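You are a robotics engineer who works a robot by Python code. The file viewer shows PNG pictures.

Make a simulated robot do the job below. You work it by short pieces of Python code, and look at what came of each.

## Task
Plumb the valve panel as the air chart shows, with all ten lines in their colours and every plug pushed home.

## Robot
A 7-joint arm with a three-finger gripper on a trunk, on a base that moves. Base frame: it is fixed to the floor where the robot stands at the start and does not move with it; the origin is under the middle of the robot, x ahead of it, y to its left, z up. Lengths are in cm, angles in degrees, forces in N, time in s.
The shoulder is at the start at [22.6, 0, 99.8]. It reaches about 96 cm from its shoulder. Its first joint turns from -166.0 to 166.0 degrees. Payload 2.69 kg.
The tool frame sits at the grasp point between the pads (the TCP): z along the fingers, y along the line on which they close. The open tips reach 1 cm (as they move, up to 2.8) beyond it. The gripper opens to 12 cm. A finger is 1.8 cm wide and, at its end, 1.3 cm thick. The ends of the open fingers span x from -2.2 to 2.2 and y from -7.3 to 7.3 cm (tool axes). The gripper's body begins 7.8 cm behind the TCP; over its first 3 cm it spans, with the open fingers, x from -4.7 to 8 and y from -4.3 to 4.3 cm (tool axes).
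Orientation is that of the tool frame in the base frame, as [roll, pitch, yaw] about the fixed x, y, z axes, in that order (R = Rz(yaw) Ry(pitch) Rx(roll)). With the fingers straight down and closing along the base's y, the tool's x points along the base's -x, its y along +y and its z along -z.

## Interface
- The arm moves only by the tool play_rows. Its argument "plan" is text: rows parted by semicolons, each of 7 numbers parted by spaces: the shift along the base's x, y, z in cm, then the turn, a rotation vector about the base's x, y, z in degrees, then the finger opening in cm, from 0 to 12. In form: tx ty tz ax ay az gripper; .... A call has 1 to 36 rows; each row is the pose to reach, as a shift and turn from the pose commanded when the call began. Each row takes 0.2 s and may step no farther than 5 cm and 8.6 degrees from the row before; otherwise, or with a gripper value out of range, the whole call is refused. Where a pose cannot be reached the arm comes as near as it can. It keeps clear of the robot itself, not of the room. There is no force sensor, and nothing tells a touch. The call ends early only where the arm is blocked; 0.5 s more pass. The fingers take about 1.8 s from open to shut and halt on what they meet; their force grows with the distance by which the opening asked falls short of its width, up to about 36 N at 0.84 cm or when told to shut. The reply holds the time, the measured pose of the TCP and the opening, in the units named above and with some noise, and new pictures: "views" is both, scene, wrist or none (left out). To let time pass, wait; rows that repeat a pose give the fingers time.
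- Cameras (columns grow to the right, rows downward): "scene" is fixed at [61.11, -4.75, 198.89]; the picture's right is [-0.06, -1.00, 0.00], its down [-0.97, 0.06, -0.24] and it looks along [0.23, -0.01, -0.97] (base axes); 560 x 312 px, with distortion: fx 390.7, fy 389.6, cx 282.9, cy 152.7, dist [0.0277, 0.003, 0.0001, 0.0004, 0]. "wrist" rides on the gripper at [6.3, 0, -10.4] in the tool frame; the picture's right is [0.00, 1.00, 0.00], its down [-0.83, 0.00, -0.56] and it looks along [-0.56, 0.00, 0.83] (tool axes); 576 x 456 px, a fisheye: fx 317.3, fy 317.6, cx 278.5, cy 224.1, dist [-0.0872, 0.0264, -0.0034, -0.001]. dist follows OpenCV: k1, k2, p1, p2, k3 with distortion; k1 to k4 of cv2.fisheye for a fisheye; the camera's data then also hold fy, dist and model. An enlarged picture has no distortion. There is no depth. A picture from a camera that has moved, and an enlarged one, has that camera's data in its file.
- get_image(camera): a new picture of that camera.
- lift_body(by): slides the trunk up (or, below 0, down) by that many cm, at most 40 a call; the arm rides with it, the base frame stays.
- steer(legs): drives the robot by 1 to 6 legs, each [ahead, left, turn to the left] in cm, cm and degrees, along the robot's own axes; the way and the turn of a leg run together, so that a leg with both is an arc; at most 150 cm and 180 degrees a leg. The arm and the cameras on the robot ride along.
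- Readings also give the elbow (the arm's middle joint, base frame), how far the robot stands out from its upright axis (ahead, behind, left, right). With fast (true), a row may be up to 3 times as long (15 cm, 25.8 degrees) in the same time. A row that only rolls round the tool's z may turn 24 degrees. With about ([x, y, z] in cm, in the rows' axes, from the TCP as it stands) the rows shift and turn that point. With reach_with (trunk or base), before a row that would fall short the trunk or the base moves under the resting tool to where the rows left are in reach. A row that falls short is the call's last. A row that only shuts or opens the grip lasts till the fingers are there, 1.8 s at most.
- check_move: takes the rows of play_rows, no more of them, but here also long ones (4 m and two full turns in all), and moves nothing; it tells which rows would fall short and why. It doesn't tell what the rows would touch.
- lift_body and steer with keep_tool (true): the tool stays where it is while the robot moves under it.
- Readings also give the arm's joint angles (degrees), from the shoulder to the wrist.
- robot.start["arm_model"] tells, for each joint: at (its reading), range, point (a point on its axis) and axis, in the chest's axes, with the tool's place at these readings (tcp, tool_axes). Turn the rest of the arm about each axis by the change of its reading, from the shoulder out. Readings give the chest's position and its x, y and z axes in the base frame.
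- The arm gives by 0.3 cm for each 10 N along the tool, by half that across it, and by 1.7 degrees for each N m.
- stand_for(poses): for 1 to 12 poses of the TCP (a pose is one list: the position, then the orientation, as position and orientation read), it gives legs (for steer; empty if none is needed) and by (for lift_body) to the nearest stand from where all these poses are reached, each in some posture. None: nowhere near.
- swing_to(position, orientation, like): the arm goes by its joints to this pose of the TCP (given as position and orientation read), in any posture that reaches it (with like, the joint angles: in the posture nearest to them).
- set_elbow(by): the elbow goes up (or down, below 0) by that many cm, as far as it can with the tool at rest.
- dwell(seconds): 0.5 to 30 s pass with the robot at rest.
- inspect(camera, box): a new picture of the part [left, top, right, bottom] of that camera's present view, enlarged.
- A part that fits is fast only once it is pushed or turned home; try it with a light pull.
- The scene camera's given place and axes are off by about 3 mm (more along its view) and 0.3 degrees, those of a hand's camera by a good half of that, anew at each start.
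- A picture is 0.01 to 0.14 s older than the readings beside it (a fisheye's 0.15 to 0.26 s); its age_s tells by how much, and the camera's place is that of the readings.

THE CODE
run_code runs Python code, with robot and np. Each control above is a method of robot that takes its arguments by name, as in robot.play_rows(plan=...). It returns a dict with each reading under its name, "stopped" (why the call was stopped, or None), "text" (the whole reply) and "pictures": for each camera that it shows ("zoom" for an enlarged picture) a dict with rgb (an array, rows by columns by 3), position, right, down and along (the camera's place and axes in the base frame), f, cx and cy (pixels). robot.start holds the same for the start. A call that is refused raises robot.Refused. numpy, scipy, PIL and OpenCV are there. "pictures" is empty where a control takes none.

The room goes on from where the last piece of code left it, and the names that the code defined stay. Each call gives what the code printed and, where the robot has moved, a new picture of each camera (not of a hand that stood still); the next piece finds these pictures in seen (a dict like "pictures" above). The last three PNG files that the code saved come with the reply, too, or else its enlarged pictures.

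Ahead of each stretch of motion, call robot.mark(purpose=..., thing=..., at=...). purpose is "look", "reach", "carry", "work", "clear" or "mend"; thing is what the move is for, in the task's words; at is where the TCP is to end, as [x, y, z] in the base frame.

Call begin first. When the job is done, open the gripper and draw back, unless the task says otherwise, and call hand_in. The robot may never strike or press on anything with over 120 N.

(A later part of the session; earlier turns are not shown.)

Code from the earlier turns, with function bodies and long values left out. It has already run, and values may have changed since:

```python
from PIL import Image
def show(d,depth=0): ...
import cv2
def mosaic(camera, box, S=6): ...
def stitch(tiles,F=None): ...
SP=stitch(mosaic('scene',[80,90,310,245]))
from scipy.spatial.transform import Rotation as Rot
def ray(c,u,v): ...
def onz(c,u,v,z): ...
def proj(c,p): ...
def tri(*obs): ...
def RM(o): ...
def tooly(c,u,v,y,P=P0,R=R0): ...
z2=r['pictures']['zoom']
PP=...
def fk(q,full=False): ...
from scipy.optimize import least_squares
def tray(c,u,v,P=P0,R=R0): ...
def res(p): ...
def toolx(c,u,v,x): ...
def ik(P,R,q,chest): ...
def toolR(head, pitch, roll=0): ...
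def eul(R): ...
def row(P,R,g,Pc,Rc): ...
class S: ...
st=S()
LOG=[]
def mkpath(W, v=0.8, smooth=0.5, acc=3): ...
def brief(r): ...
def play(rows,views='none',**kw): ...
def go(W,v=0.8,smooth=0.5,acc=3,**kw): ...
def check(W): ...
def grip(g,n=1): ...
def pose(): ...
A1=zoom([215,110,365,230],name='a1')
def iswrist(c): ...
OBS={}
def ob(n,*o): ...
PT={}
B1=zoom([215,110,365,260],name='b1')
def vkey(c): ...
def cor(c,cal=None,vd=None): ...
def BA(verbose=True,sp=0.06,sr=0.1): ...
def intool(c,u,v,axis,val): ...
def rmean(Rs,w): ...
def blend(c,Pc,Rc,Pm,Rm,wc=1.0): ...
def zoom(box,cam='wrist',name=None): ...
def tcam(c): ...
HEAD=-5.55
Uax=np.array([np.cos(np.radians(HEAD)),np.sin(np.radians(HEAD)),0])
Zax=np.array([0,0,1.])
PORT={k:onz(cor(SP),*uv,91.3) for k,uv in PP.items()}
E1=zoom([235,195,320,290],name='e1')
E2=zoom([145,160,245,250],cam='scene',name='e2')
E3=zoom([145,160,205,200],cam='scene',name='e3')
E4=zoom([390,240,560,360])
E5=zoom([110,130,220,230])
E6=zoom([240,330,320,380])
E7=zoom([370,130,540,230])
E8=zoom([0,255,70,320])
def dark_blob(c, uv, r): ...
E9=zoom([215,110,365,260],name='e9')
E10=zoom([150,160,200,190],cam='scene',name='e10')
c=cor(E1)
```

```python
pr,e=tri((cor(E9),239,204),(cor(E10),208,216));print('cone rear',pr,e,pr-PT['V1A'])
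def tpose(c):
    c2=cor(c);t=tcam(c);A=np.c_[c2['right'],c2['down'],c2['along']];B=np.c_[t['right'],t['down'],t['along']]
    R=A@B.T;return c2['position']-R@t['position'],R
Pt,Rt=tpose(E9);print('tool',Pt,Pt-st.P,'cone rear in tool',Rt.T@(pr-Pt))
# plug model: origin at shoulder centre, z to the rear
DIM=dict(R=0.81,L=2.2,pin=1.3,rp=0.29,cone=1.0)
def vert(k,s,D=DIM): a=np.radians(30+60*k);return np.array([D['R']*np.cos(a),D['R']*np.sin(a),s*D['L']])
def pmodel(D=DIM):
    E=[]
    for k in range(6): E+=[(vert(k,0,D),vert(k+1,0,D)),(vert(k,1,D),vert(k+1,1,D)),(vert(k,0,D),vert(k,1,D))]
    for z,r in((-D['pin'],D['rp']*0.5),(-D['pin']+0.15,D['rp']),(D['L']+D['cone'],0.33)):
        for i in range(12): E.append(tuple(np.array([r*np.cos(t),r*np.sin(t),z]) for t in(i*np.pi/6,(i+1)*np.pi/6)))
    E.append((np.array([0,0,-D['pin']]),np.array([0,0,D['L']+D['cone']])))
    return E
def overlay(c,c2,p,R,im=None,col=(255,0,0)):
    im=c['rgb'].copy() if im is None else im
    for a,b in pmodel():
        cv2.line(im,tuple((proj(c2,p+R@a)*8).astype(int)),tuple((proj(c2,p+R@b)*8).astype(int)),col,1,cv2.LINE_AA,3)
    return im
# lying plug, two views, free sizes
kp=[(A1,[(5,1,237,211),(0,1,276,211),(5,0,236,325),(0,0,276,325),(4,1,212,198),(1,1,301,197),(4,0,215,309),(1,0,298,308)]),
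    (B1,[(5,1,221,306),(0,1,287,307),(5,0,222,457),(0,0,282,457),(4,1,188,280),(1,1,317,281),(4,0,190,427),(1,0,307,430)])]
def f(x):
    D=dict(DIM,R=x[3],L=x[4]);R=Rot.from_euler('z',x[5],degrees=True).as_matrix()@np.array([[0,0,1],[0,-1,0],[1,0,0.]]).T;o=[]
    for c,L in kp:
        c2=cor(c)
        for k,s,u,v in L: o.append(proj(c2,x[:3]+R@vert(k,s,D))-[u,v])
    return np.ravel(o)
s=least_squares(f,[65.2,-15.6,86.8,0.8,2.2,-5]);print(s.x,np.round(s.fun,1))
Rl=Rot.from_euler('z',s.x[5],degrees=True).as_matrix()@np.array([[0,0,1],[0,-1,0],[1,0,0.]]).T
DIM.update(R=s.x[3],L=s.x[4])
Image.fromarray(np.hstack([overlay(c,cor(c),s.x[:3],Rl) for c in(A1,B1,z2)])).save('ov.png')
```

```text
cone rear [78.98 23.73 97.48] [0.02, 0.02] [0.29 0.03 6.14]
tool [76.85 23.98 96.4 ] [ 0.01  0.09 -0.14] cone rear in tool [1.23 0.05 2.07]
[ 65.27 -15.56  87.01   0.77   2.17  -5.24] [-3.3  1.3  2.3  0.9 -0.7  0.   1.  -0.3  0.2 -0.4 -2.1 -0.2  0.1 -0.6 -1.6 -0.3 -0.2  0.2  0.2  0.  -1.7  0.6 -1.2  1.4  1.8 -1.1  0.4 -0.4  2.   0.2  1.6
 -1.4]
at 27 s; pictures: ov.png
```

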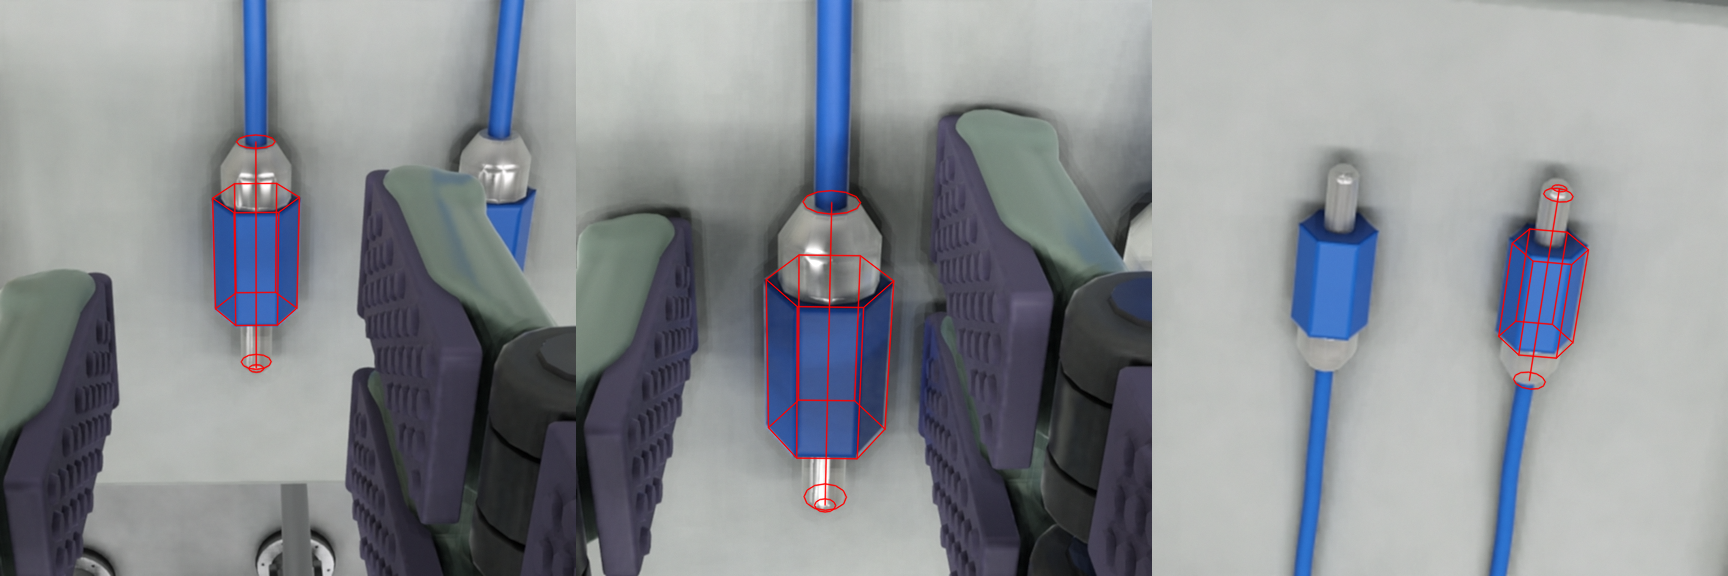

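```python
DIM.update(R=0.785,L=2.2,pin=1.33,rp=0.27,cone=1.0)
Rn=np.array([[0,0,-1.],[0,1,0],[1,0,0]]).T   # plug axes in the tool frame: z_plug = +x tool, x_plug = -z tool
def fit_inhand(obs,x0=(-1.9,0,2.1),prior=None):
    def f(x):
        R=Rot.from_rotvec(np.radians(x[3:])).as_matrix()@Rn;o=[]
        for c,L in obs:
            for pt,u,v in L:
                if iswrist(c): o.append(proj(tcam(c),x[:3]+R@pt)-[u,v])
                else: o.append(2*(proj(cor(c),Pt+Rt@(x[:3]+R@pt))-[u,v]))
        return np.ravel(o)
    s=least_squares(f,np.r_[x0,0,0,0]);print(s.x,np.round(s.fun,1))
    return s.x[:3],Rot.from_rotvec(np.radians(s.x[3:])).as_matrix()@Rn
rear=np.array([0,0,3.2])
o9=(E9,[(vert(0,1),206,307),(vert(5,1),269,308),(vert(0,0),203,457),(vert(5,0),263,458),(rear,239,204),(vert(1,1),174,280),(vert(4,1),301,281)])
o1=(E1,[(vert(0,0),227,202),(vert(5,0),332,203)])
o9=(E9,[(np.array([p[0],-p[1],p[2]]),u,v) for p,u,v in o9[1]]);o1=(E1,[(np.array([p[0],-p[1],p[2]]),u,v) for p,u,v in o1[1]])
ph,Rh=fit_inhand([o9,o1])
ph,Rh=fit_inhand([o9,o1,(E10,[(rear,208,216)])])
tip=Pt+Rt@(ph+Rh@[0,0,-1.33]);ax=Rt@Rh[:,2]
print('tip-port',tip-PT['V1A'],'axis',ax*57.3)
Image.fromarray(np.hstack([overlay(c,tcam(c),ph,Rh) for c in(E9,E1)])).save('ov.png')
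```

```text
[-2.   -0.01  2.2   0.94  1.12  1.35] [-1.7 -0.5  2.  -0.2 -0.5  1.3  0.4  1.2  0.3  0.2 -1.1 -0.3 -0.2  1.1  1.5 -1.1 -1.1 -0.6]
[-1.97 -0.01  2.15  0.99  1.59  1.2 ] [-2.3 -0.2  1.7 -0.1 -0.5  1.4  0.6  1.2 -0.4 -0.3 -1.9 -0.5 -0.3  0.6  1.5 -0.9 -0.8 -0.7  2.1  0.4]
tip-port [0.1  0.13 1.62] axis [ 2.33 -1.38 57.24]
at 27 s; pictures: ov.png
```

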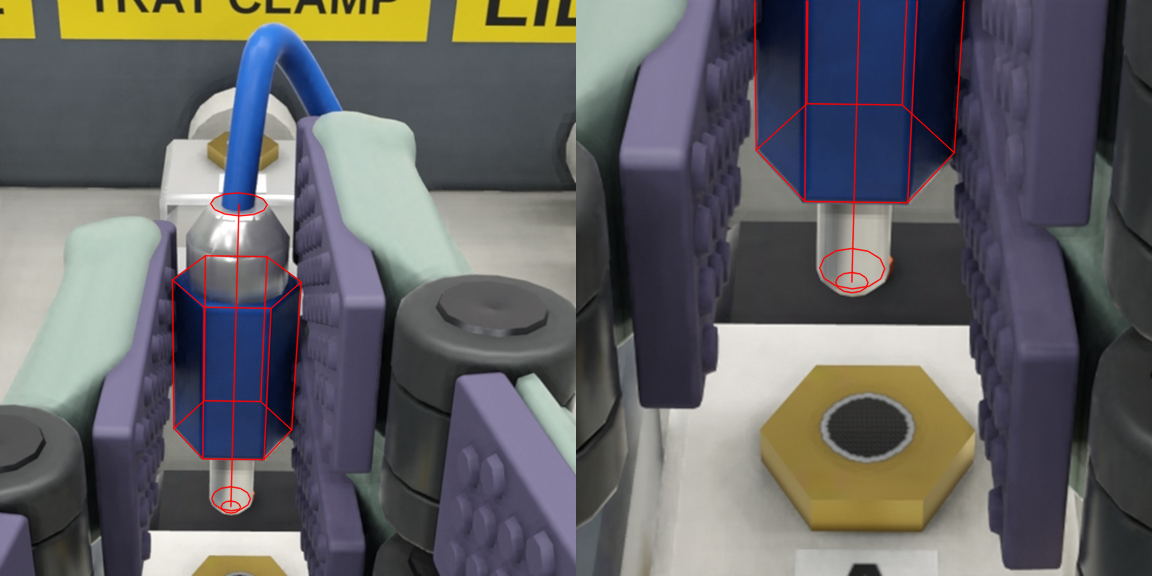

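```python
robot.mark(purpose='work',thing='blue line, plug into V1 A',at=[76.8,23.8,93.4])
tip_t=ph+Rh@[0,0,-1.33]
tipc=st.P+st.R@tip_t   # commanded place of the tip
Ri=toolR(HEAD,4,-1.0)
def attip(d): return tipc+np.array([-0.10,-0.13,d])-Ri@tip_t
r=go([(attip(-0.8),Ri,0.8),(attip(-2.3),Ri,0.8)],v=0.12,smooth=0,acc=1)
F1=zoom([235,195,320,290],name='f1')
```

```text
t 28.4 P [76.65 23.92 94.24] dP [-0.09  0.11  0.  ] dR [-0.04 -0.33  0.12] gap 1.57 q [-92  41  63 123 126  45   1] elbow [25. 25. 73.] stop None
at 29 s; pictures: scene, wrist, f1.png
```

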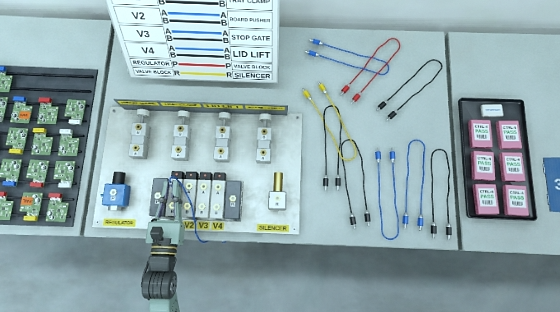

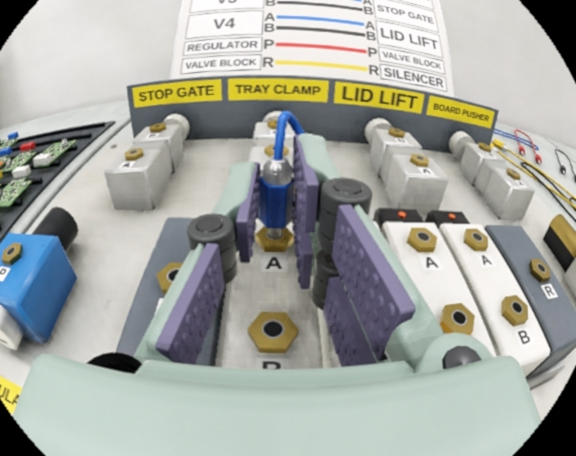

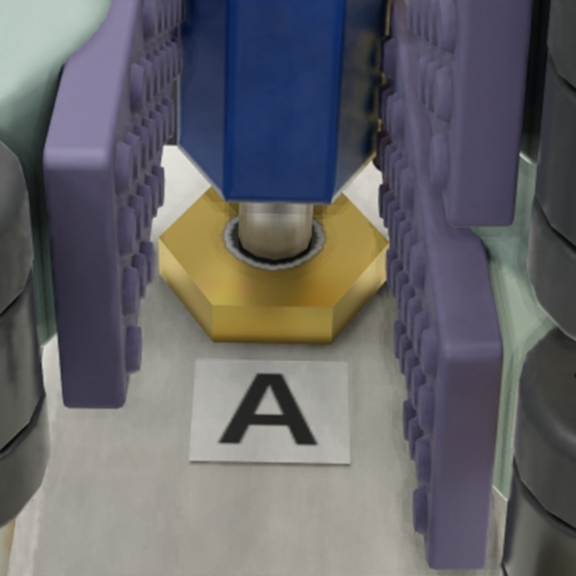

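```python
def gap_from(c,uv,ph,Rh,off=(0,0,0)):
    # where along the plug's axis (from the shoulder) a point seen at uv lies
    s=least_squares(lambda x:proj(tcam(c),ph+Rh@(np.array([0,x[1],x[0]])+off))-uv,[-0.5,0]);return s.x
print(gap_from(F1,np.array([274,238]),ph,Rh),gap_from(F1,np.array([273,306]),ph,Rh,(0.85,0,0)))
r=go([(attip(-3.3),Ri,0.8)],v=0.06,smooth=0,acc=1)
F2=zoom([235,195,320,290],name='f2')
```

```text
[-0.87 -0.02] [-0.89 -0.04]
t 31.1 P [76.64 23.79 93.78] dP [-0.1  -0.02  0.54] dR [ 0.04 -1.23  0.32] gap 1.57 q [-93  39  64 123 126  44   3] elbow [24. 24. 73.] stop None
at 31 s; pictures: scene, wrist, f2.png
```

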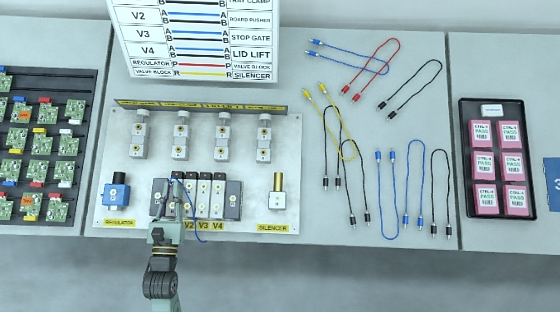

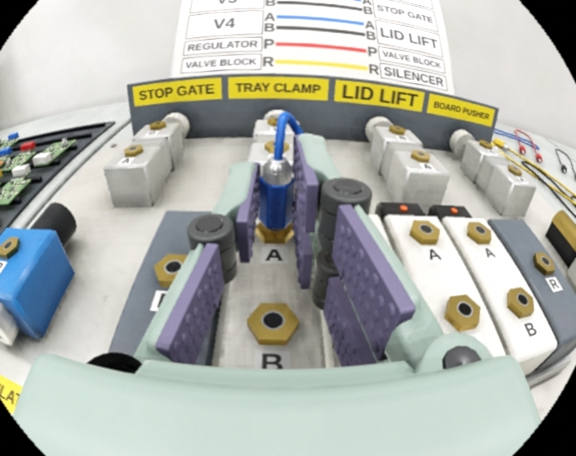

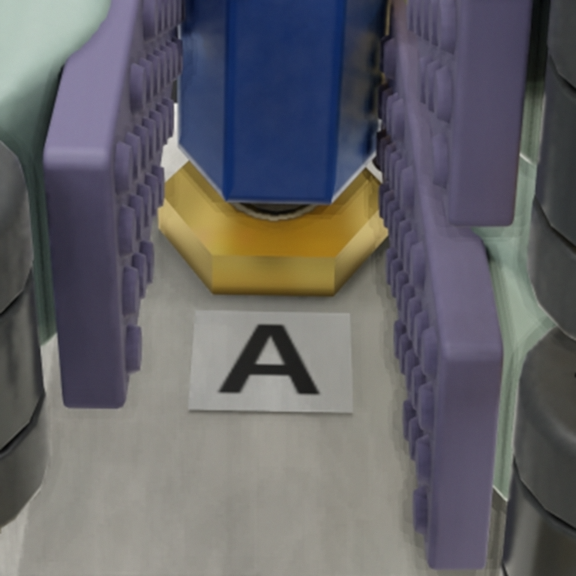

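```python
print(gap_from(F2,np.array([274,256]),ph,Rh,(0.85,0,0)))
F3=zoom([150,160,210,200],cam='scene',name='f3');F4=zoom([200,100,400,330],name='f4');F5=zoom([145,160,245,250],cam='scene',name='f5')
print(F2['Pg']-st.P,Rot.from_matrix(F2['Rg']@st.R.T).as_rotvec(degrees=True),F1['Pg']-LOG[-2][0],Rot.from_matrix(F1['Rg']@st.R.T).as_rotvec(degrees=True))
print(st.last['text'])
```

```text
[-0.39 -0.04]
[-0.1   0.05  0.56] [ 0.08 -1.17  0.22] [-0.1   0.1   0.05] [-0.14 -0.45  0.16]
time: 31.1
position: [76.64, 23.79, 93.78]
orientation: [163.1, -87.1, 11.7]
finger_gap: 1.57
joint angles: [-93.2, 39.4, 64.0, 123.1, 125.6, 43.9, 3.2]
elbow: [24.21, 24.22, 72.81]
joints allow a turn about the tool's z of: [230.0, -190.0]
trunk travel left (down, up): [-57.5, 3.8]
robot x, y, heading: [-0.1, -0.04, -0.1]
stands out: [79.6, 30.6, 32.7, 30.6]
chest position: [12.47, -0.0, 99.81]
chest axes: [[1.0, 0.0, 0.001], [0.0, 1.0, 0.0003], [-0.001, -0.0003, 1.0]]
at 31 s; pictures: f3.png, f4.png, f5.png
```

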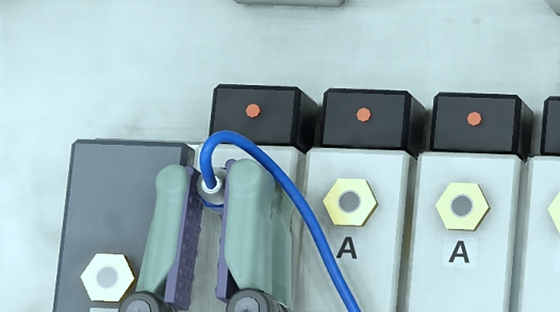

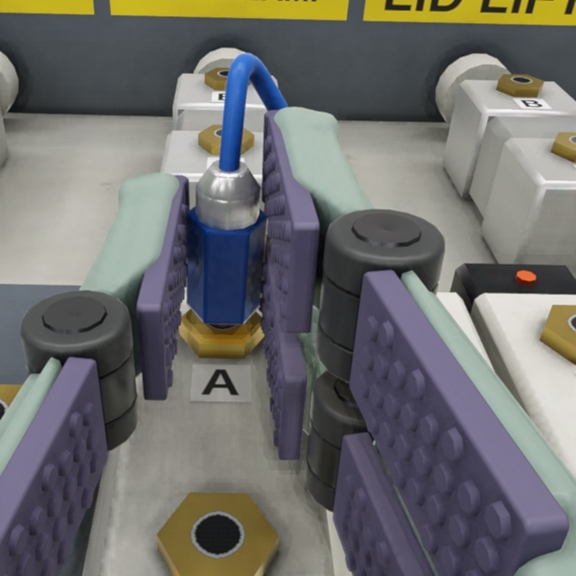

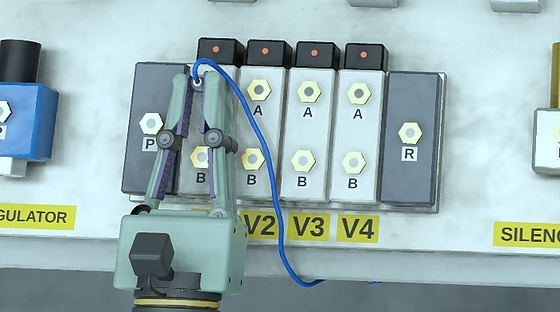

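```python
ch=np.array(st.last['chest position']);CA=np.array(st.last['chest axes']).T
for l in LOG:
    T,ax,pt=fk(l[6],True)
    print('fk-cmd',T[:3,3]+np.array([12.7,0,99.97])-l[0],Rot.from_matrix(T[:3,:3]@l[1].T).as_rotvec(degrees=True),'meas-cmd',l[3]-l[0],Rot.from_matrix(l[4]@l[1].T).as_rotvec(degrees=True))
```

```text
fk-cmd [ 0.03 -0.04  0.09] [-0.07  0.01  0.09] meas-cmd [-0.01  0.04 -0.03] [-0.09  0.11  0.01]
fk-cmd [0.01 0.09 0.21] [-0.   -0.13  0.14] meas-cmd [0.04 0.14 0.02] [ 0.09 -0.11  0.1 ]
fk-cmd [0.02 0.12 0.13] [-0.09 -0.16  0.15] meas-cmd [-0.14  0.08 -0.12] [-0.01 -0.1   0.1 ]
fk-cmd [ 0.09 -0.01  0.17] [ 0.31 -0.02  0.21] meas-cmd [ 0.01 -0.08 -0.23] [0.31 0.07 0.11]
fk-cmd [0.06 0.03 0.03] [-0.11 -0.05  0.15] meas-cmd [-0.1  -0.11 -0.11] [-0.11  0.01  0.14]
fk-cmd [ 0.13  0.06 -0.02] [-0.11  0.03  0.18] meas-cmd [ 0.07  0.05 -0.26] [-0.13  0.01  0.15]
fk-cmd [ 0.02 -0.05  0.2 ] [ 0.02 -0.39  0.11] meas-cmd [-0.09  0.11  0.  ] [-0.04 -0.33  0.12]
fk-cmd [-0.03  0.08  0.57] [ 0.03 -1.17  0.24] meas-cmd [-0.1  -0.02  0.54] [ 0.04 -1.23  0.32]
at 31 s; pictures: none, as the robot has not moved
```

```python
mouth=ph+Rh@[0,0,-0.8]
Pm=st.P+st.R@mouth
Ri2=toolR(HEAD,2.3,-1.2)
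r=go([(Pm-Ri2@mouth,Ri2,0.8)],v=0.06,smooth=0,acc=1)
F6=zoom([235,195,320,290],name='f6')
```

```text
t 32.1 P [76.47 23.81 93.65] dP [-0.19 -0.02  0.47] dR [-0.12 -0.85  0.04] gap 1.57 q [-94  38  64 123 125  42   4] elbow [24. 24. 73.] stop None
at 32 s; pictures: scene, wrist, f6.png
```

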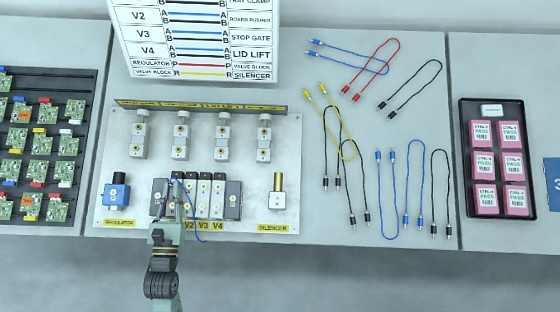

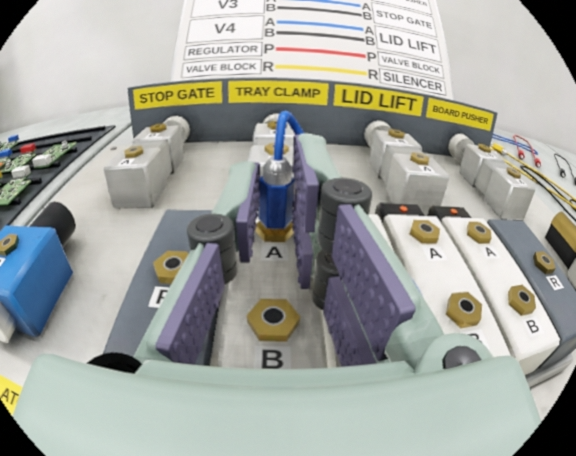

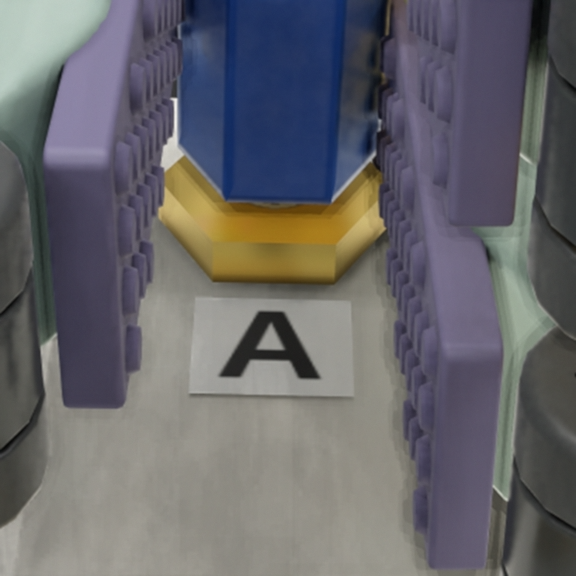

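```python
print(gap_from(F6,np.array([274,243]),ph,Rh,(0.85,0,0)),st.last['chest axes'])
r=go([(st.P+[-0.08,0,-0.27],Ri2,0.8)],v=0.06,smooth=0,acc=1)
F7=zoom([235,195,320,290],name='f7');print(st.last['chest axes'])
```

```text
[-0.27 -0.04] [[1.0, 0.0, 0.001], [0.0, 1.0, 0.0003], [-0.001, -0.0003, 1.0]]
t 32.6 P [76.46 23.81 93.64] dP [-0.12 -0.02  0.73] dR [-0.05 -1.31  0.24] gap 1.57 q [-94  38  65 123 125  42   5] elbow [24. 24. 72.] stop None
[[1.0, -0.0001, 0.0011], [0.0001, 1.0, 0.0004], [-0.0011, -0.0004, 1.0]]
at 33 s; pictures: scene, wrist, f7.png
```

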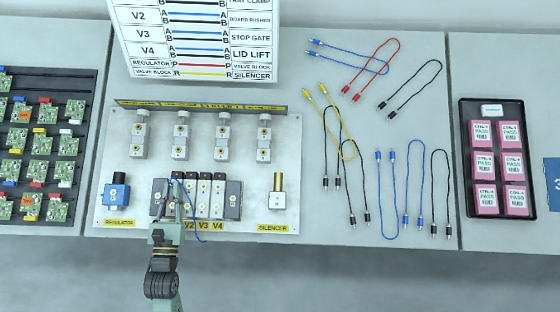

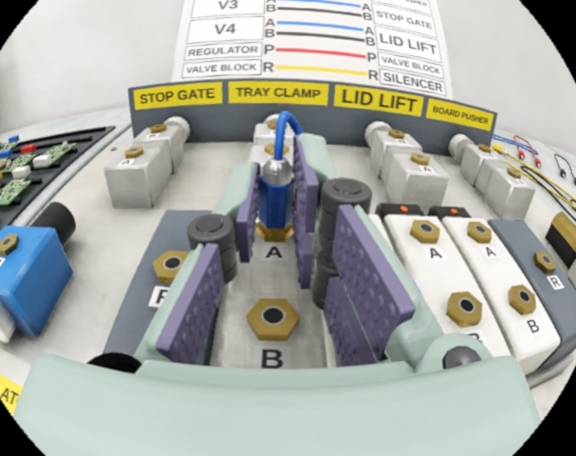

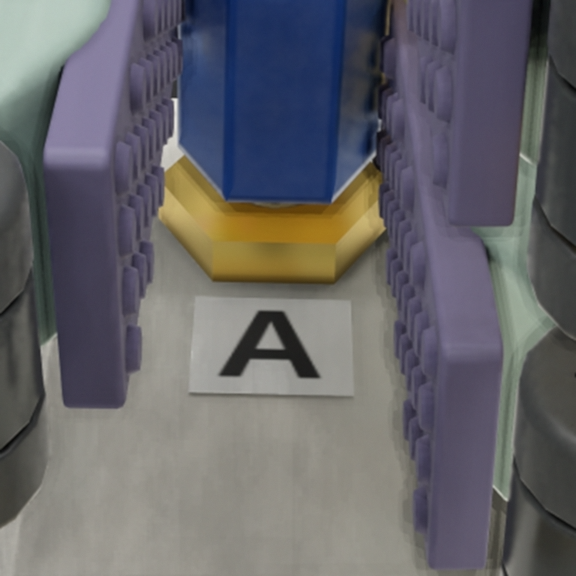

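```python
robot.mark(purpose='mend',thing='blue line, grip the plug higher',at=[76.6,23.8,94.1])
Pa=st.P+[0,0,0.8]
r=play([(st.P+[0,0,0.4],Ri2,0.8),(Pa,Ri2,0.8),(Pa,Ri2,2.1),(Pa,Ri2,2.1),(Pa,Ri2,2.1),(Pa+[0,0,0.2],Ri2,2.1),(Pa+[0,0,0.45],Ri2,2.1)])
G1=zoom([235,195,320,290],name='g1');print(st.last['chest axes'])
```

```text
t 34.5 P [76.46 24.06 94.05] dP [-0.12  0.23 -0.11] dR [-0.22 -0.1   0.13] gap 2.03 q [-93  39  64 123 125  44   3] elbow [24. 24. 73.] stop None
[[1.0, 0.0, 0.0], [0.0, 1.0, 0.0], [0.0, 0.0, 1.0]]
at 35 s; pictures: scene, wrist, g1.png
```

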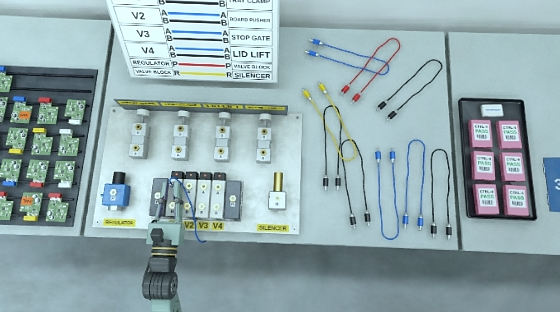

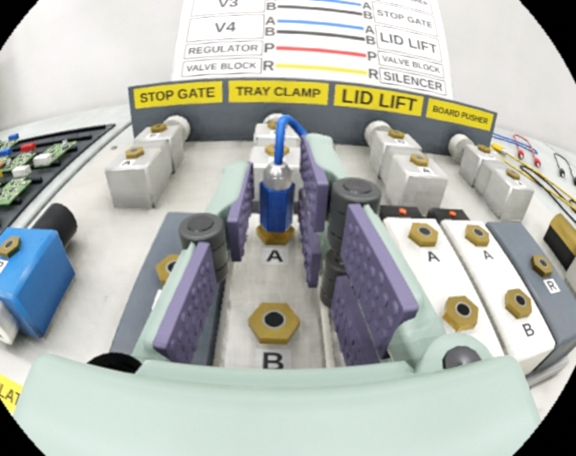

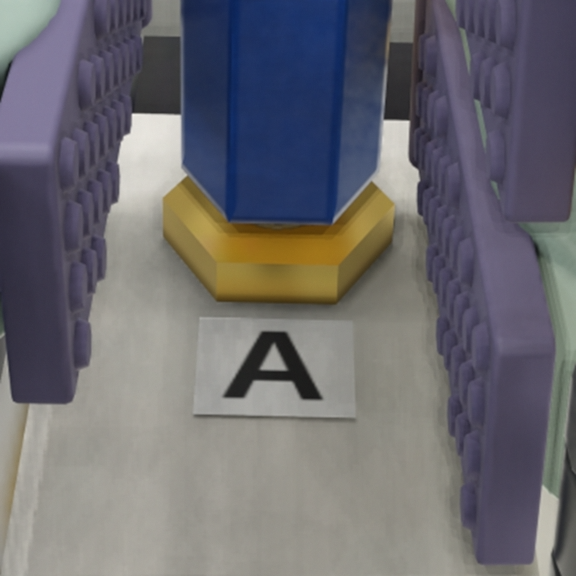

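```python
Pb=st.P+[0,-0.03,0.2]
r=play([(Pb,Ri2,2.1),(Pb,Ri2,0.8)])
G2=zoom([235,195,320,290],name='g2')
robot.mark(purpose='work',thing='blue line, push the plug home in V1 A',at=[76.6,23.8,93.6])
r=go([(Pb+[0,0,-0.75],Ri2,0.8)],v=0.06,smooth=0,acc=1)
G3=zoom([235,195,320,290],name='g3');print(st.last['chest axes'])
```

```text
t 35.4 P [76.7 23.9 94.3] dP [ 0.12  0.1  -0.06] dR [-0.15 -0.17  0.13] gap 1.6 q [-93  39  63 123 125  44   3] elbow [25. 24. 73.] stop None
t 36.6 P [76.49 23.9  94.  ] dP [-0.09  0.1   0.39] dR [ 0.   -1.13  0.24] gap 1.6 q [-93  38  64 123 125  43   4] elbow [24. 24. 73.] stop None
[[1.0, 0.0, 0.0008], [0.0, 1.0, 0.0002], [-0.0008, -0.0002, 1.0]]
at 37 s; pictures: scene, wrist, g2.png, g3.png
```

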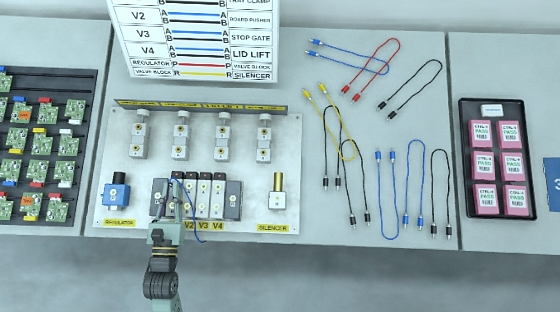

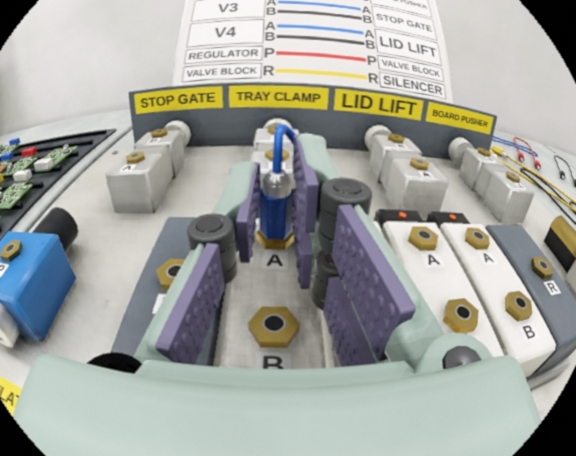

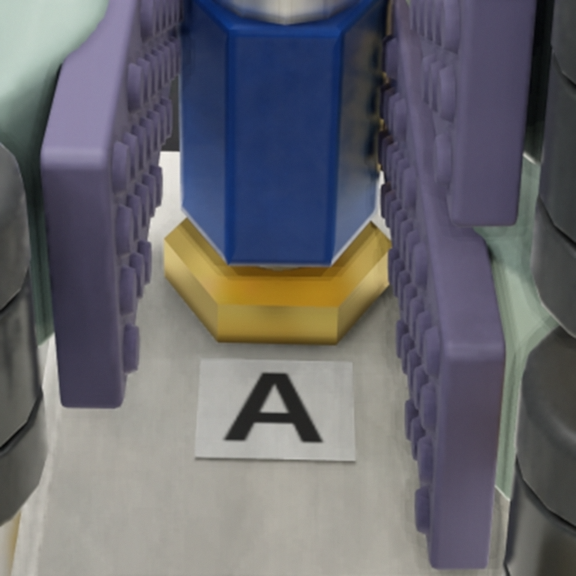

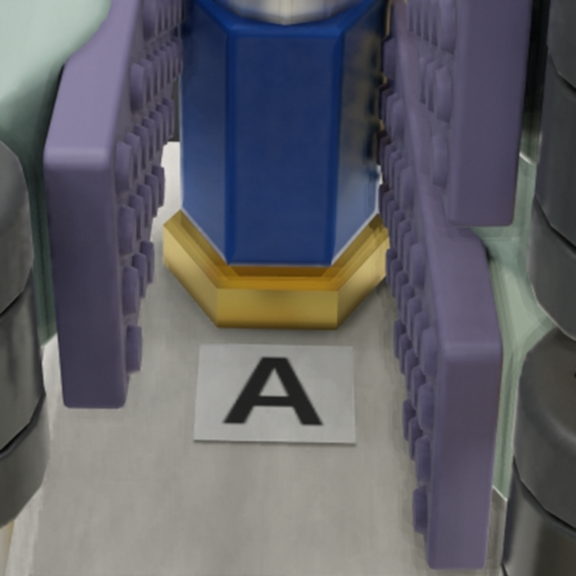

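```python
r=go([(st.P+[-0.03,0,-0.3],Ri2,0.8)],v=0.06,smooth=0,acc=1)
G4=zoom([235,195,320,290],name='g4');print(st.last['chest axes'])
```

```text
t 37.2 P [76.53 23.87 93.83] dP [-0.02  0.07  0.52] dR [ 0.06 -1.49  0.24] gap 1.6 q [-94  38  64 123 125  42   5] elbow [24. 24. 72.] stop None
[[1.0, 0.0, 0.001], [0.0, 1.0, 0.0003], [-0.001, -0.0003, 1.0]]
at 37 s; pictures: scene, wrist, g4.png
```

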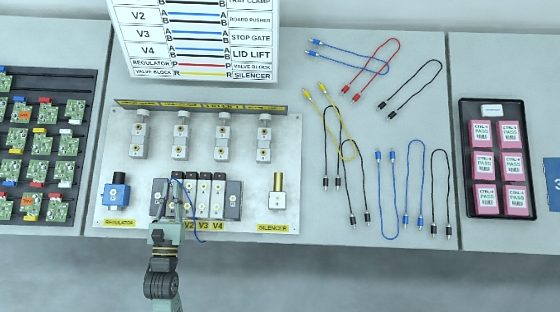

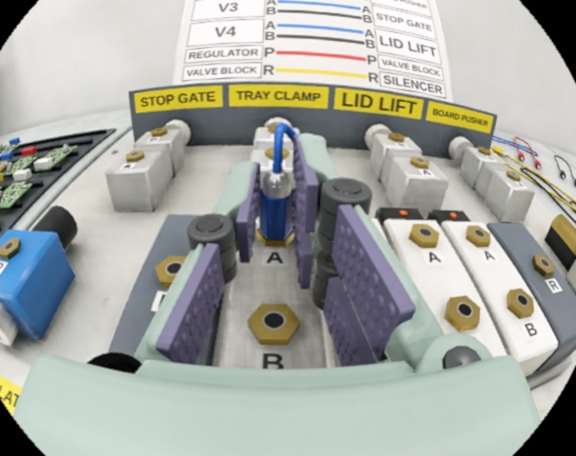

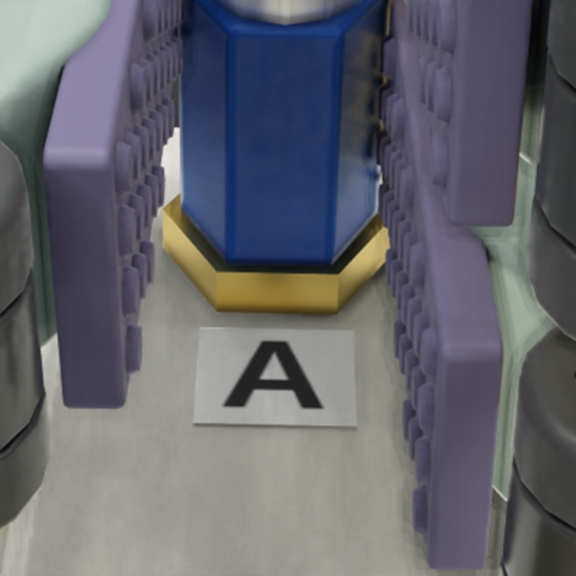

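```python
r=go([(st.P+[0,0,-0.15],Ri2,0.8)],v=0.06,smooth=0,acc=1)
G5=zoom([235,195,320,290],name='g5');print(st.last['chest axes'])
r=go([(st.P+[0,0,1.05],Ri2,0.8)],v=0.08,smooth=0,acc=1)
G6=zoom([235,195,320,290],name='g6');print(st.last['chest axes'])
```

```text
t 37.8 P [76.51 23.87 93.82] dP [-0.04  0.07  0.66] dR [ 0.07 -1.78  0.34] gap 1.6 q [-94  38  64 123 125  42   5] elbow [24. 24. 72.] stop None
[[1.0, 0.0, 0.0012], [0.0, 1.0, 0.0004], [-0.0012, -0.0004, 1.0]]
t 39.3 P [76.47 23.8  93.95] dP [-0.08 -0.   -0.26] dR [-0.1  -0.04  0.23] gap 1.6 q [-93  39  63 123 125  44   3] elbow [24. 24. 73.] stop None
[[1.0, 0.0, -0.0005], [0.0, 1.0, -0.0002], [0.0005, 0.0002, 1.0]]
at 39 s; pictures: scene, wrist, g5.png, g6.png
```

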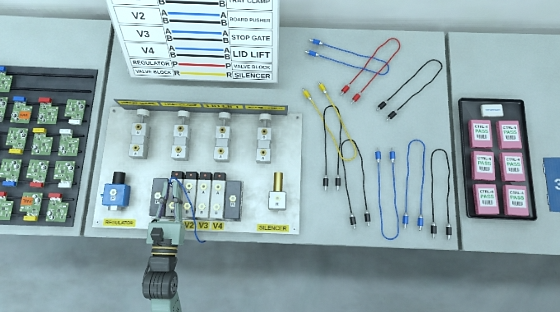

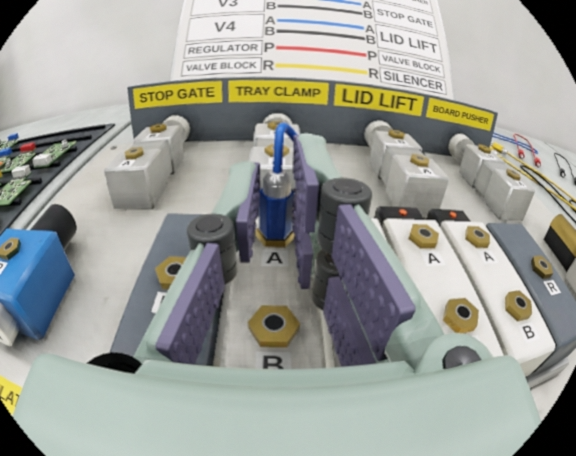

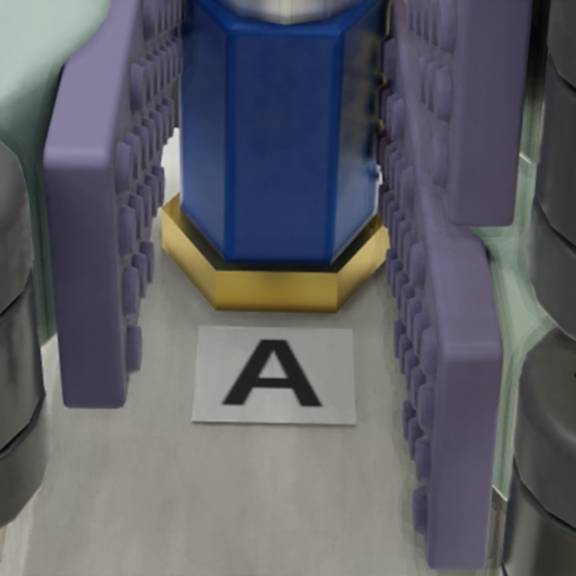

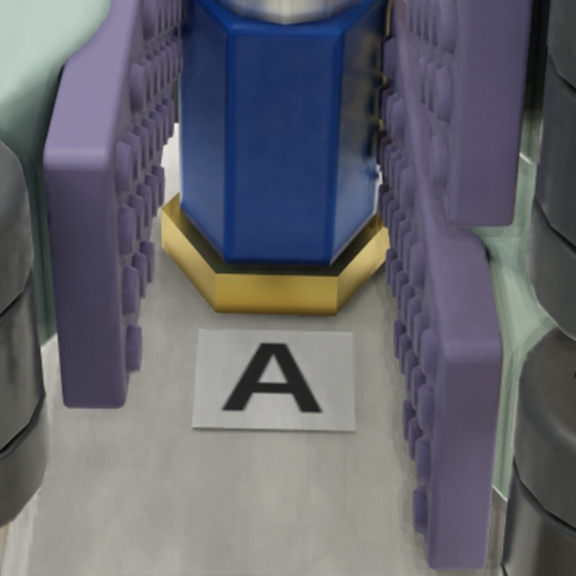

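```python
e=onz(cor(F5),318,283,86.3);print('edge crossing',e)
o,d=ray(cor(F5),375,282);print([o+d*(z-o[2])/d[2] for z in (55,60,65)])
robot.mark(purpose='clear',thing='blue line, plug in V1 A',at=[68,24,97])
Pa=st.P+[0,0,-0.15]
W=[(Pa-3*Uax+[0,0,1.2],Ri2,3.0),([62,23,98],toolR(HEAD,12),4),([54,17,90],toolR(HEAD,32),5),([52,14.5,76],toolR(HEAD,45),5)]
check([(Pa,Ri2,2.4)]+W+[([61,13.5,60],toolR(HEAD,45),3)])
```

```text
edge crossing [63.01 16.17 86.3 ]
[array([63.35, 16.14, 55.  ]), array([63.26, 15.41, 60.  ]), array([63.18, 14.68, 65.  ])]
would fall short: row 4, 5, 6 (row 4: joint 4 at its end (1 is at the shoulder); short by 8.1 cm and 13.0 degrees; another posture of the arm reaches the last pose; with reach_with the robot looks for a place from which the rows are in reach)
at 39 s; pictures: scene, wrist
```

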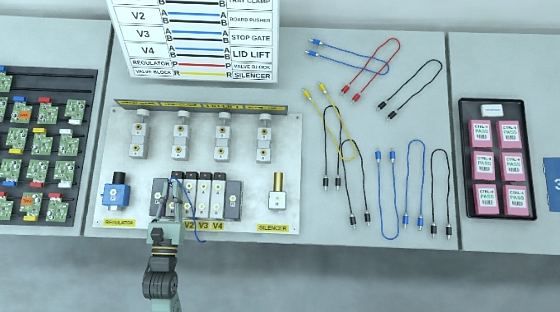

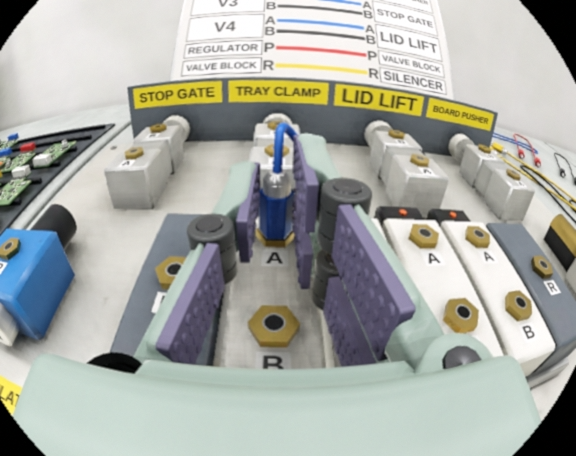

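```python
W=[(Pa-3*Uax+[0,0,1.0],Ri2,3.0),([63,24,98],toolR(-12,12),4),([57,23.5,90],toolR(-25,30),4.5),([55,21,75],toolR(-30,45),4.5)]
t=check([(Pa,Ri2,2.4)]+W+[([62,16.5,57],toolR(-30,45),3)])
def rel_then(W,Pa,g=2.4,v=0.7,**kw):
    rows=[(Pa,st.R,st.g),(Pa,st.R,g),(Pa,st.R,g)]
    s=(st.P,st.R,st.g);st.P,st.g=Pa,g
    try: rows+=mkpath(W,v,**kw)
    finally: st.P,st.R,st.g=s
    return play(rows)
if 'every row' in t:
    r=rel_then(W,Pa)
```

```text
every row is in reach
t 44.2 P [54.9  20.99 74.99] dP [-0.1  -0.01 -0.01] dR [ 0.08 -0.28 -0.09] gap 4.43 q [-122   26   72  133  107  102   36] elbow [17. 16. 68.] stop None
at 44 s; pictures: scene, wrist
```

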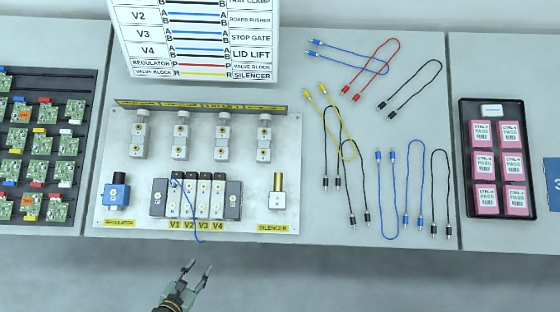

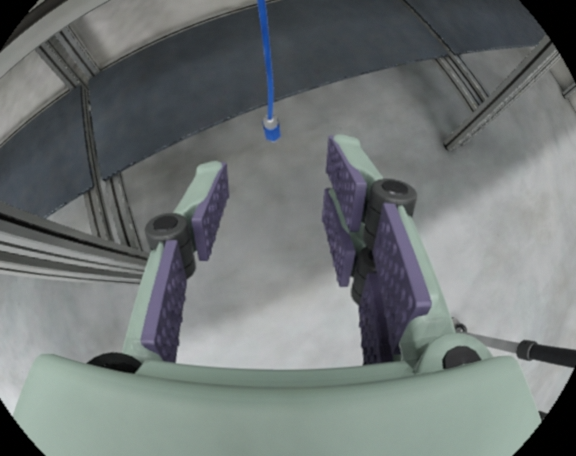

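```python
H1=zoom([232,80,312,160],name='h1');H2=zoom([165,165,245,255],cam='scene',name='h2');print(H1['f'],H1['cx'],H1['cy'])
```

```text
1938.7 332.0 974.3
at 44 s; pictures: h1.png, h2.png
```

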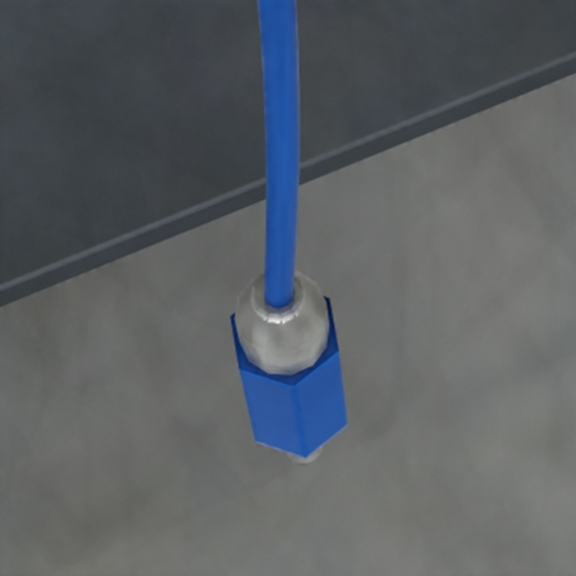

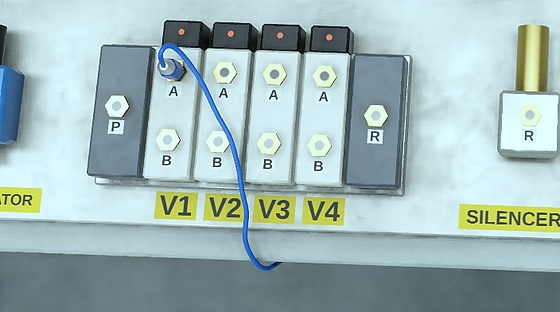

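```python
def fit_plug(obs,init=None,camf=None,show='ov',D=None):
    # obs: [(cam,[(k,s,u,v) or ('rear',u,v) or ('tip',u,v)])]; k counts anticlockwise seen from the rear
    camf=camf or cor;D=D or DIM;L=[]
    for c,ks in obs:
        c2=camf(c)
        for k in ks:
            pt=np.array([0,0,D['L']+D['cone']]) if k[0]=='rear' else np.array([0,0,-D['pin']]) if k[0]=='tip' else vert(k[0],k[1],D)
            L.append((c2,pt,np.array(k[-2:],float)))
    def f(x):
        R=Rot.from_rotvec(x[3:]).as_matrix();return np.ravel([proj(c2,x[:3]+R@pt)-uv for c2,pt,uv in L])
    o,d=ray(L[0][0],*L[0][2]);best=None
    inits=[np.r_[init[0],Rot.from_matrix(init[1]).as_rotvec()]] if init else [np.r_[o+d*18,r] for r in Rot.random(14,random_state=1).as_rotvec()]
    for x0 in inits:
        s=least_squares(f,x0,max_nfev=60)
        if (s.x[:3]-o)@d>0 and (best is None or s.cost<best.cost): best=s
    p,R=best.x[:3],Rot.from_rotvec(best.x[3:]).as_matrix()
    C=np.sqrt(np.diag(np.linalg.inv(best.jac.T@best.jac)))
    print('shoulder',p,'+-',C[:3],'axis',R[:,2]*57.3,'+-%.1f'%(57.3*C[3:].max()),'res',np.round(best.fun,1))
    if show: Image.fromarray(np.hstack([overlay(c,camf(c),p,R) for c,_ in obs if c['rgb'].shape[0]==576])).save(show+'.png')
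    return p,R
oH1=(H1,[(0,1,232,315),(1,1,241,369),(2,1,297,385),(3,1,339,350),(4,1,328,297),(1,0,256,443),(2,0,305,457),(3,0,347,425),('rear',280,297)])
pd,Rd=fit_plug([oH1])
```

```text
shoulder [64.49 16.03 60.31] +- [0.07 0.04 0.16] axis [ 0.71  2.98 57.22] +-0.5 res [-0.5  2.   0.5  0.1 -1.3  0.7  0.6 -0.2  1.1  0.9 -0.4 -1.1  0.8  0.5 -0.7 -0.8 -0.1 -2.1]
at 44 s; pictures: ov.png
```

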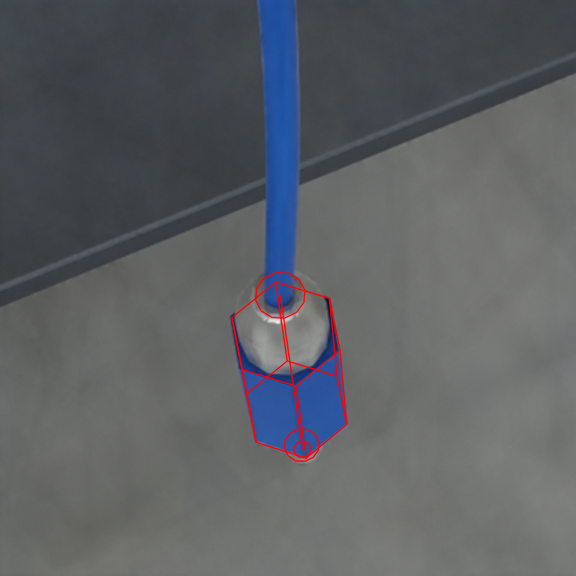

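```python
def hang_grasp(p,R,head0,phi=45,d=1.2,s0=2.6,flats=True):
    zp=R[:,2]
    h=np.array([np.cos(np.radians(head0)),np.sin(np.radians(head0)),0]);y0=np.cross(h,Zax)
    if flats:
        ns=[R@[np.cos(a),np.sin(a),0] for a in np.radians(np.arange(0,360,60))];y=max(ns,key=lambda n:n@y0)
    else: y=y0-zp*(y0@zp);y/=np.linalg.norm(y)
    f=np.cross(zp,y);ph_=np.radians(phi)
    z=np.sin(ph_)*f-np.cos(ph_)*zp;x=np.cross(y,z);Rg=np.c_[x,y,z]
    st_=np.array([-s0*np.sin(ph_),0,2.8-d+s0*np.cos(ph_)])
    print('heading %.0f'%np.degrees(np.arctan2(f[1],f[0])))
    return p-Rg@st_,Rg,f
Pg,Rg,fw=hang_grasp(pd,Rd,-30);print(Pg)
robot.mark(purpose='reach',thing='blue line, free plug',at=list(Pg))
Ppre=Pg-3.0*fw+[0,0,1.0]
check([(Ppre,Rg,3.2),(Pg,Rg,3.2)])
r=go([(Ppre,Rg,3.2)],v=0.7)
H3=zoom([225,130,335,250],name='h3')
```

```text
heading -19
[63.47 16.6  64.03]
every row is in reach
t 46.0 P [60.57 17.45 64.82] dP [-0.07 -0.14 -0.19] dR [ 0.13  0.11 -0.11] gap 3.29 q [-144   16  106  128  128   89   36] elbow [17.  8. 65.] stop None
at 46 s; pictures: scene, wrist, h3.png
```

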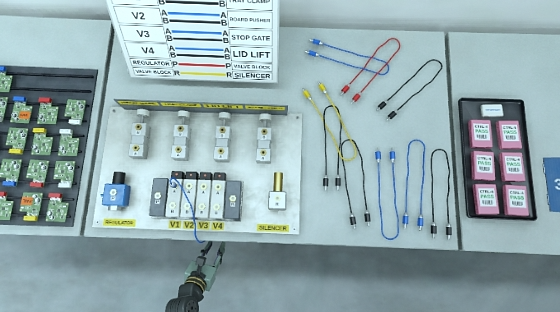

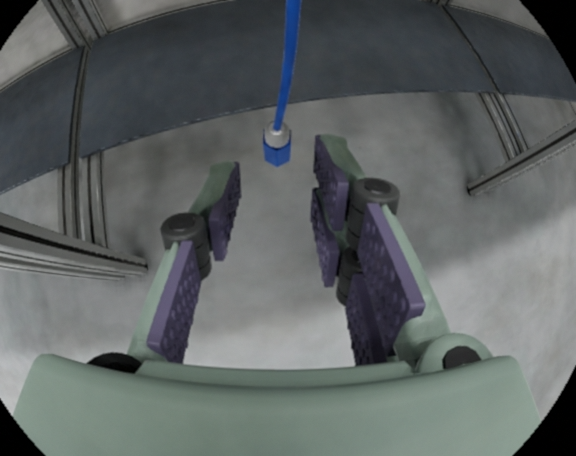

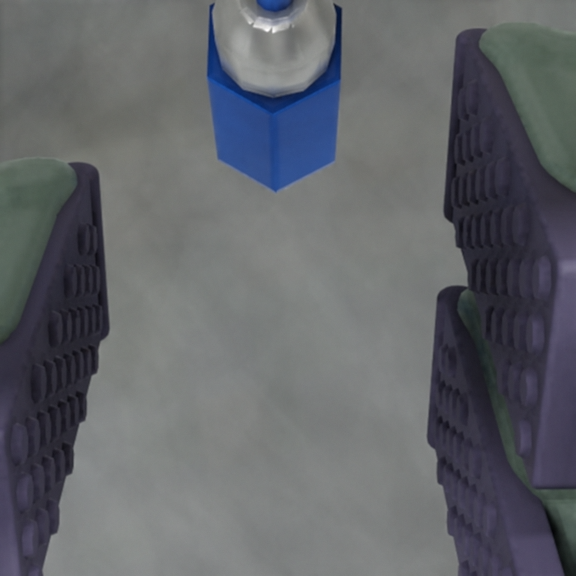

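```python
H4=zoom([242,108,312,178],name='h4');print(H4['f'],H4['cx'],H4['cy'])
c=cor(H4)
for k,s in [(0,1),(1,1),(2,1),(3,1),(4,1),(1,0),(2,0),(3,0)]: print(k,s,proj(c,pd+Rd@vert(k,s)))
```

```text
2148.7 298.8 864.3
0 1 [178.04 215.58]
1 1 [176.54 318.11]
2 1 [272.44 370.51]
3 1 [368.89 318.85]
4 1 [368.5  216.34]
1 0 [190.93 438.57]
2 0 [274.91 484.93]
3 0 [359.35 439.19]
at 46 s; pictures: h4.png
```

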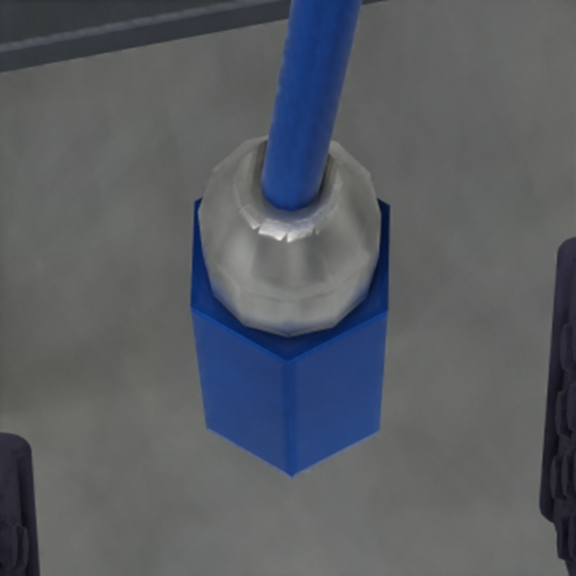

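```python
oH4=(H4,[(0,1,194,201),(1,1,191,306),(2,1,289,362),(3,1,389,309),(4,1,390,205),(1,0,207,428),(2,0,293,477),(3,0,380,431),('rear',291,186)])
p2,R2=fit_plug([oH1,oH4],(pd,Rd),show=None)
p2,R2=fit_plug([oH4],(pd,Rd))
def rel_cam(c):
    # camera placed by the commanded pose: what is fitted with it can be commanded directly
    t=tcam(c);c2=dict(t);c2['position']=c['cP']+c['cR']@t['position']
    for k in('right','down','along'): c2[k]=c['cR']@t[k]
    return c2
_zoom=zoom
def zoom(box,cam='wrist',name=None):
    z=_zoom(box,cam,name);z['cP'],z['cR']=st.P.copy(),st.R.copy();return z
H4['cP'],H4['cR']=st.P.copy(),st.R.copy()
p2,R2=fit_plug([oH4],(pd,Rd),camf=rel_cam,show=None)
Pg,Rg,fw=hang_grasp(p2,R2,-19)
rows=mkpath([(Pg,Rg,3.0)],v=0.3,acc=1)
r=play(rows+[(Pg,Rg,3.0),(Pg,Rg,0.0)])
H5=zoom([235,175,325,265],name='h5')
```

```text
shoulder [64.62 15.84 60.04] +- [0.02 0.01 0.04] axis [ 1.46  3.15 57.19] +-0.2 res [ 6.7 -2.8  6.7 -5.6  4.  -4.8  5.9 -4.7  7.3 -2.9  6.6 -5.7  6.9 -4.   5.5 -4.4  5.7 -7.2  1.4  6.8  1.6  1.5 -3.1 -2.6 -7.9  1.  -8.   5.2 -0.3  2.  -4.4
 -0.9 -7.9  1.2 -4.6  2. ]
shoulder [64.37 15.93 60.7 ] +- [0.02 0.01 0.05] axis [ 0.16  3.79 57.17] +-0.2 res [ 0.9  0.3  0.7  1.   0.1  0.3 -0.   1.1  0.4 -0.8  0.3  0.  -0.7 -0.3 -0.5 -0.2 -1.2 -1.4]
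shoulder [64.44 15.95 60.78] +- [0.02 0.01 0.05] axis [ 0.11  3.86 57.17] +-0.2 res [ 0.9  0.3  0.7  1.   0.1  0.3 -0.   1.1  0.4 -0.8  0.3  0.  -0.7 -0.3 -0.5 -0.2 -1.2 -1.4]
heading -20
t 48.8 P [63.38 16.65 64.32] dP [-0.    0.06 -0.16] dR [-0.16 -0.25  0.1 ] gap 1.38 q [-137   14  102  125  130   88   36] elbow [19.  8. 65.] stop None
at 49 s; pictures: scene, wrist, ov.png, h5.png
```

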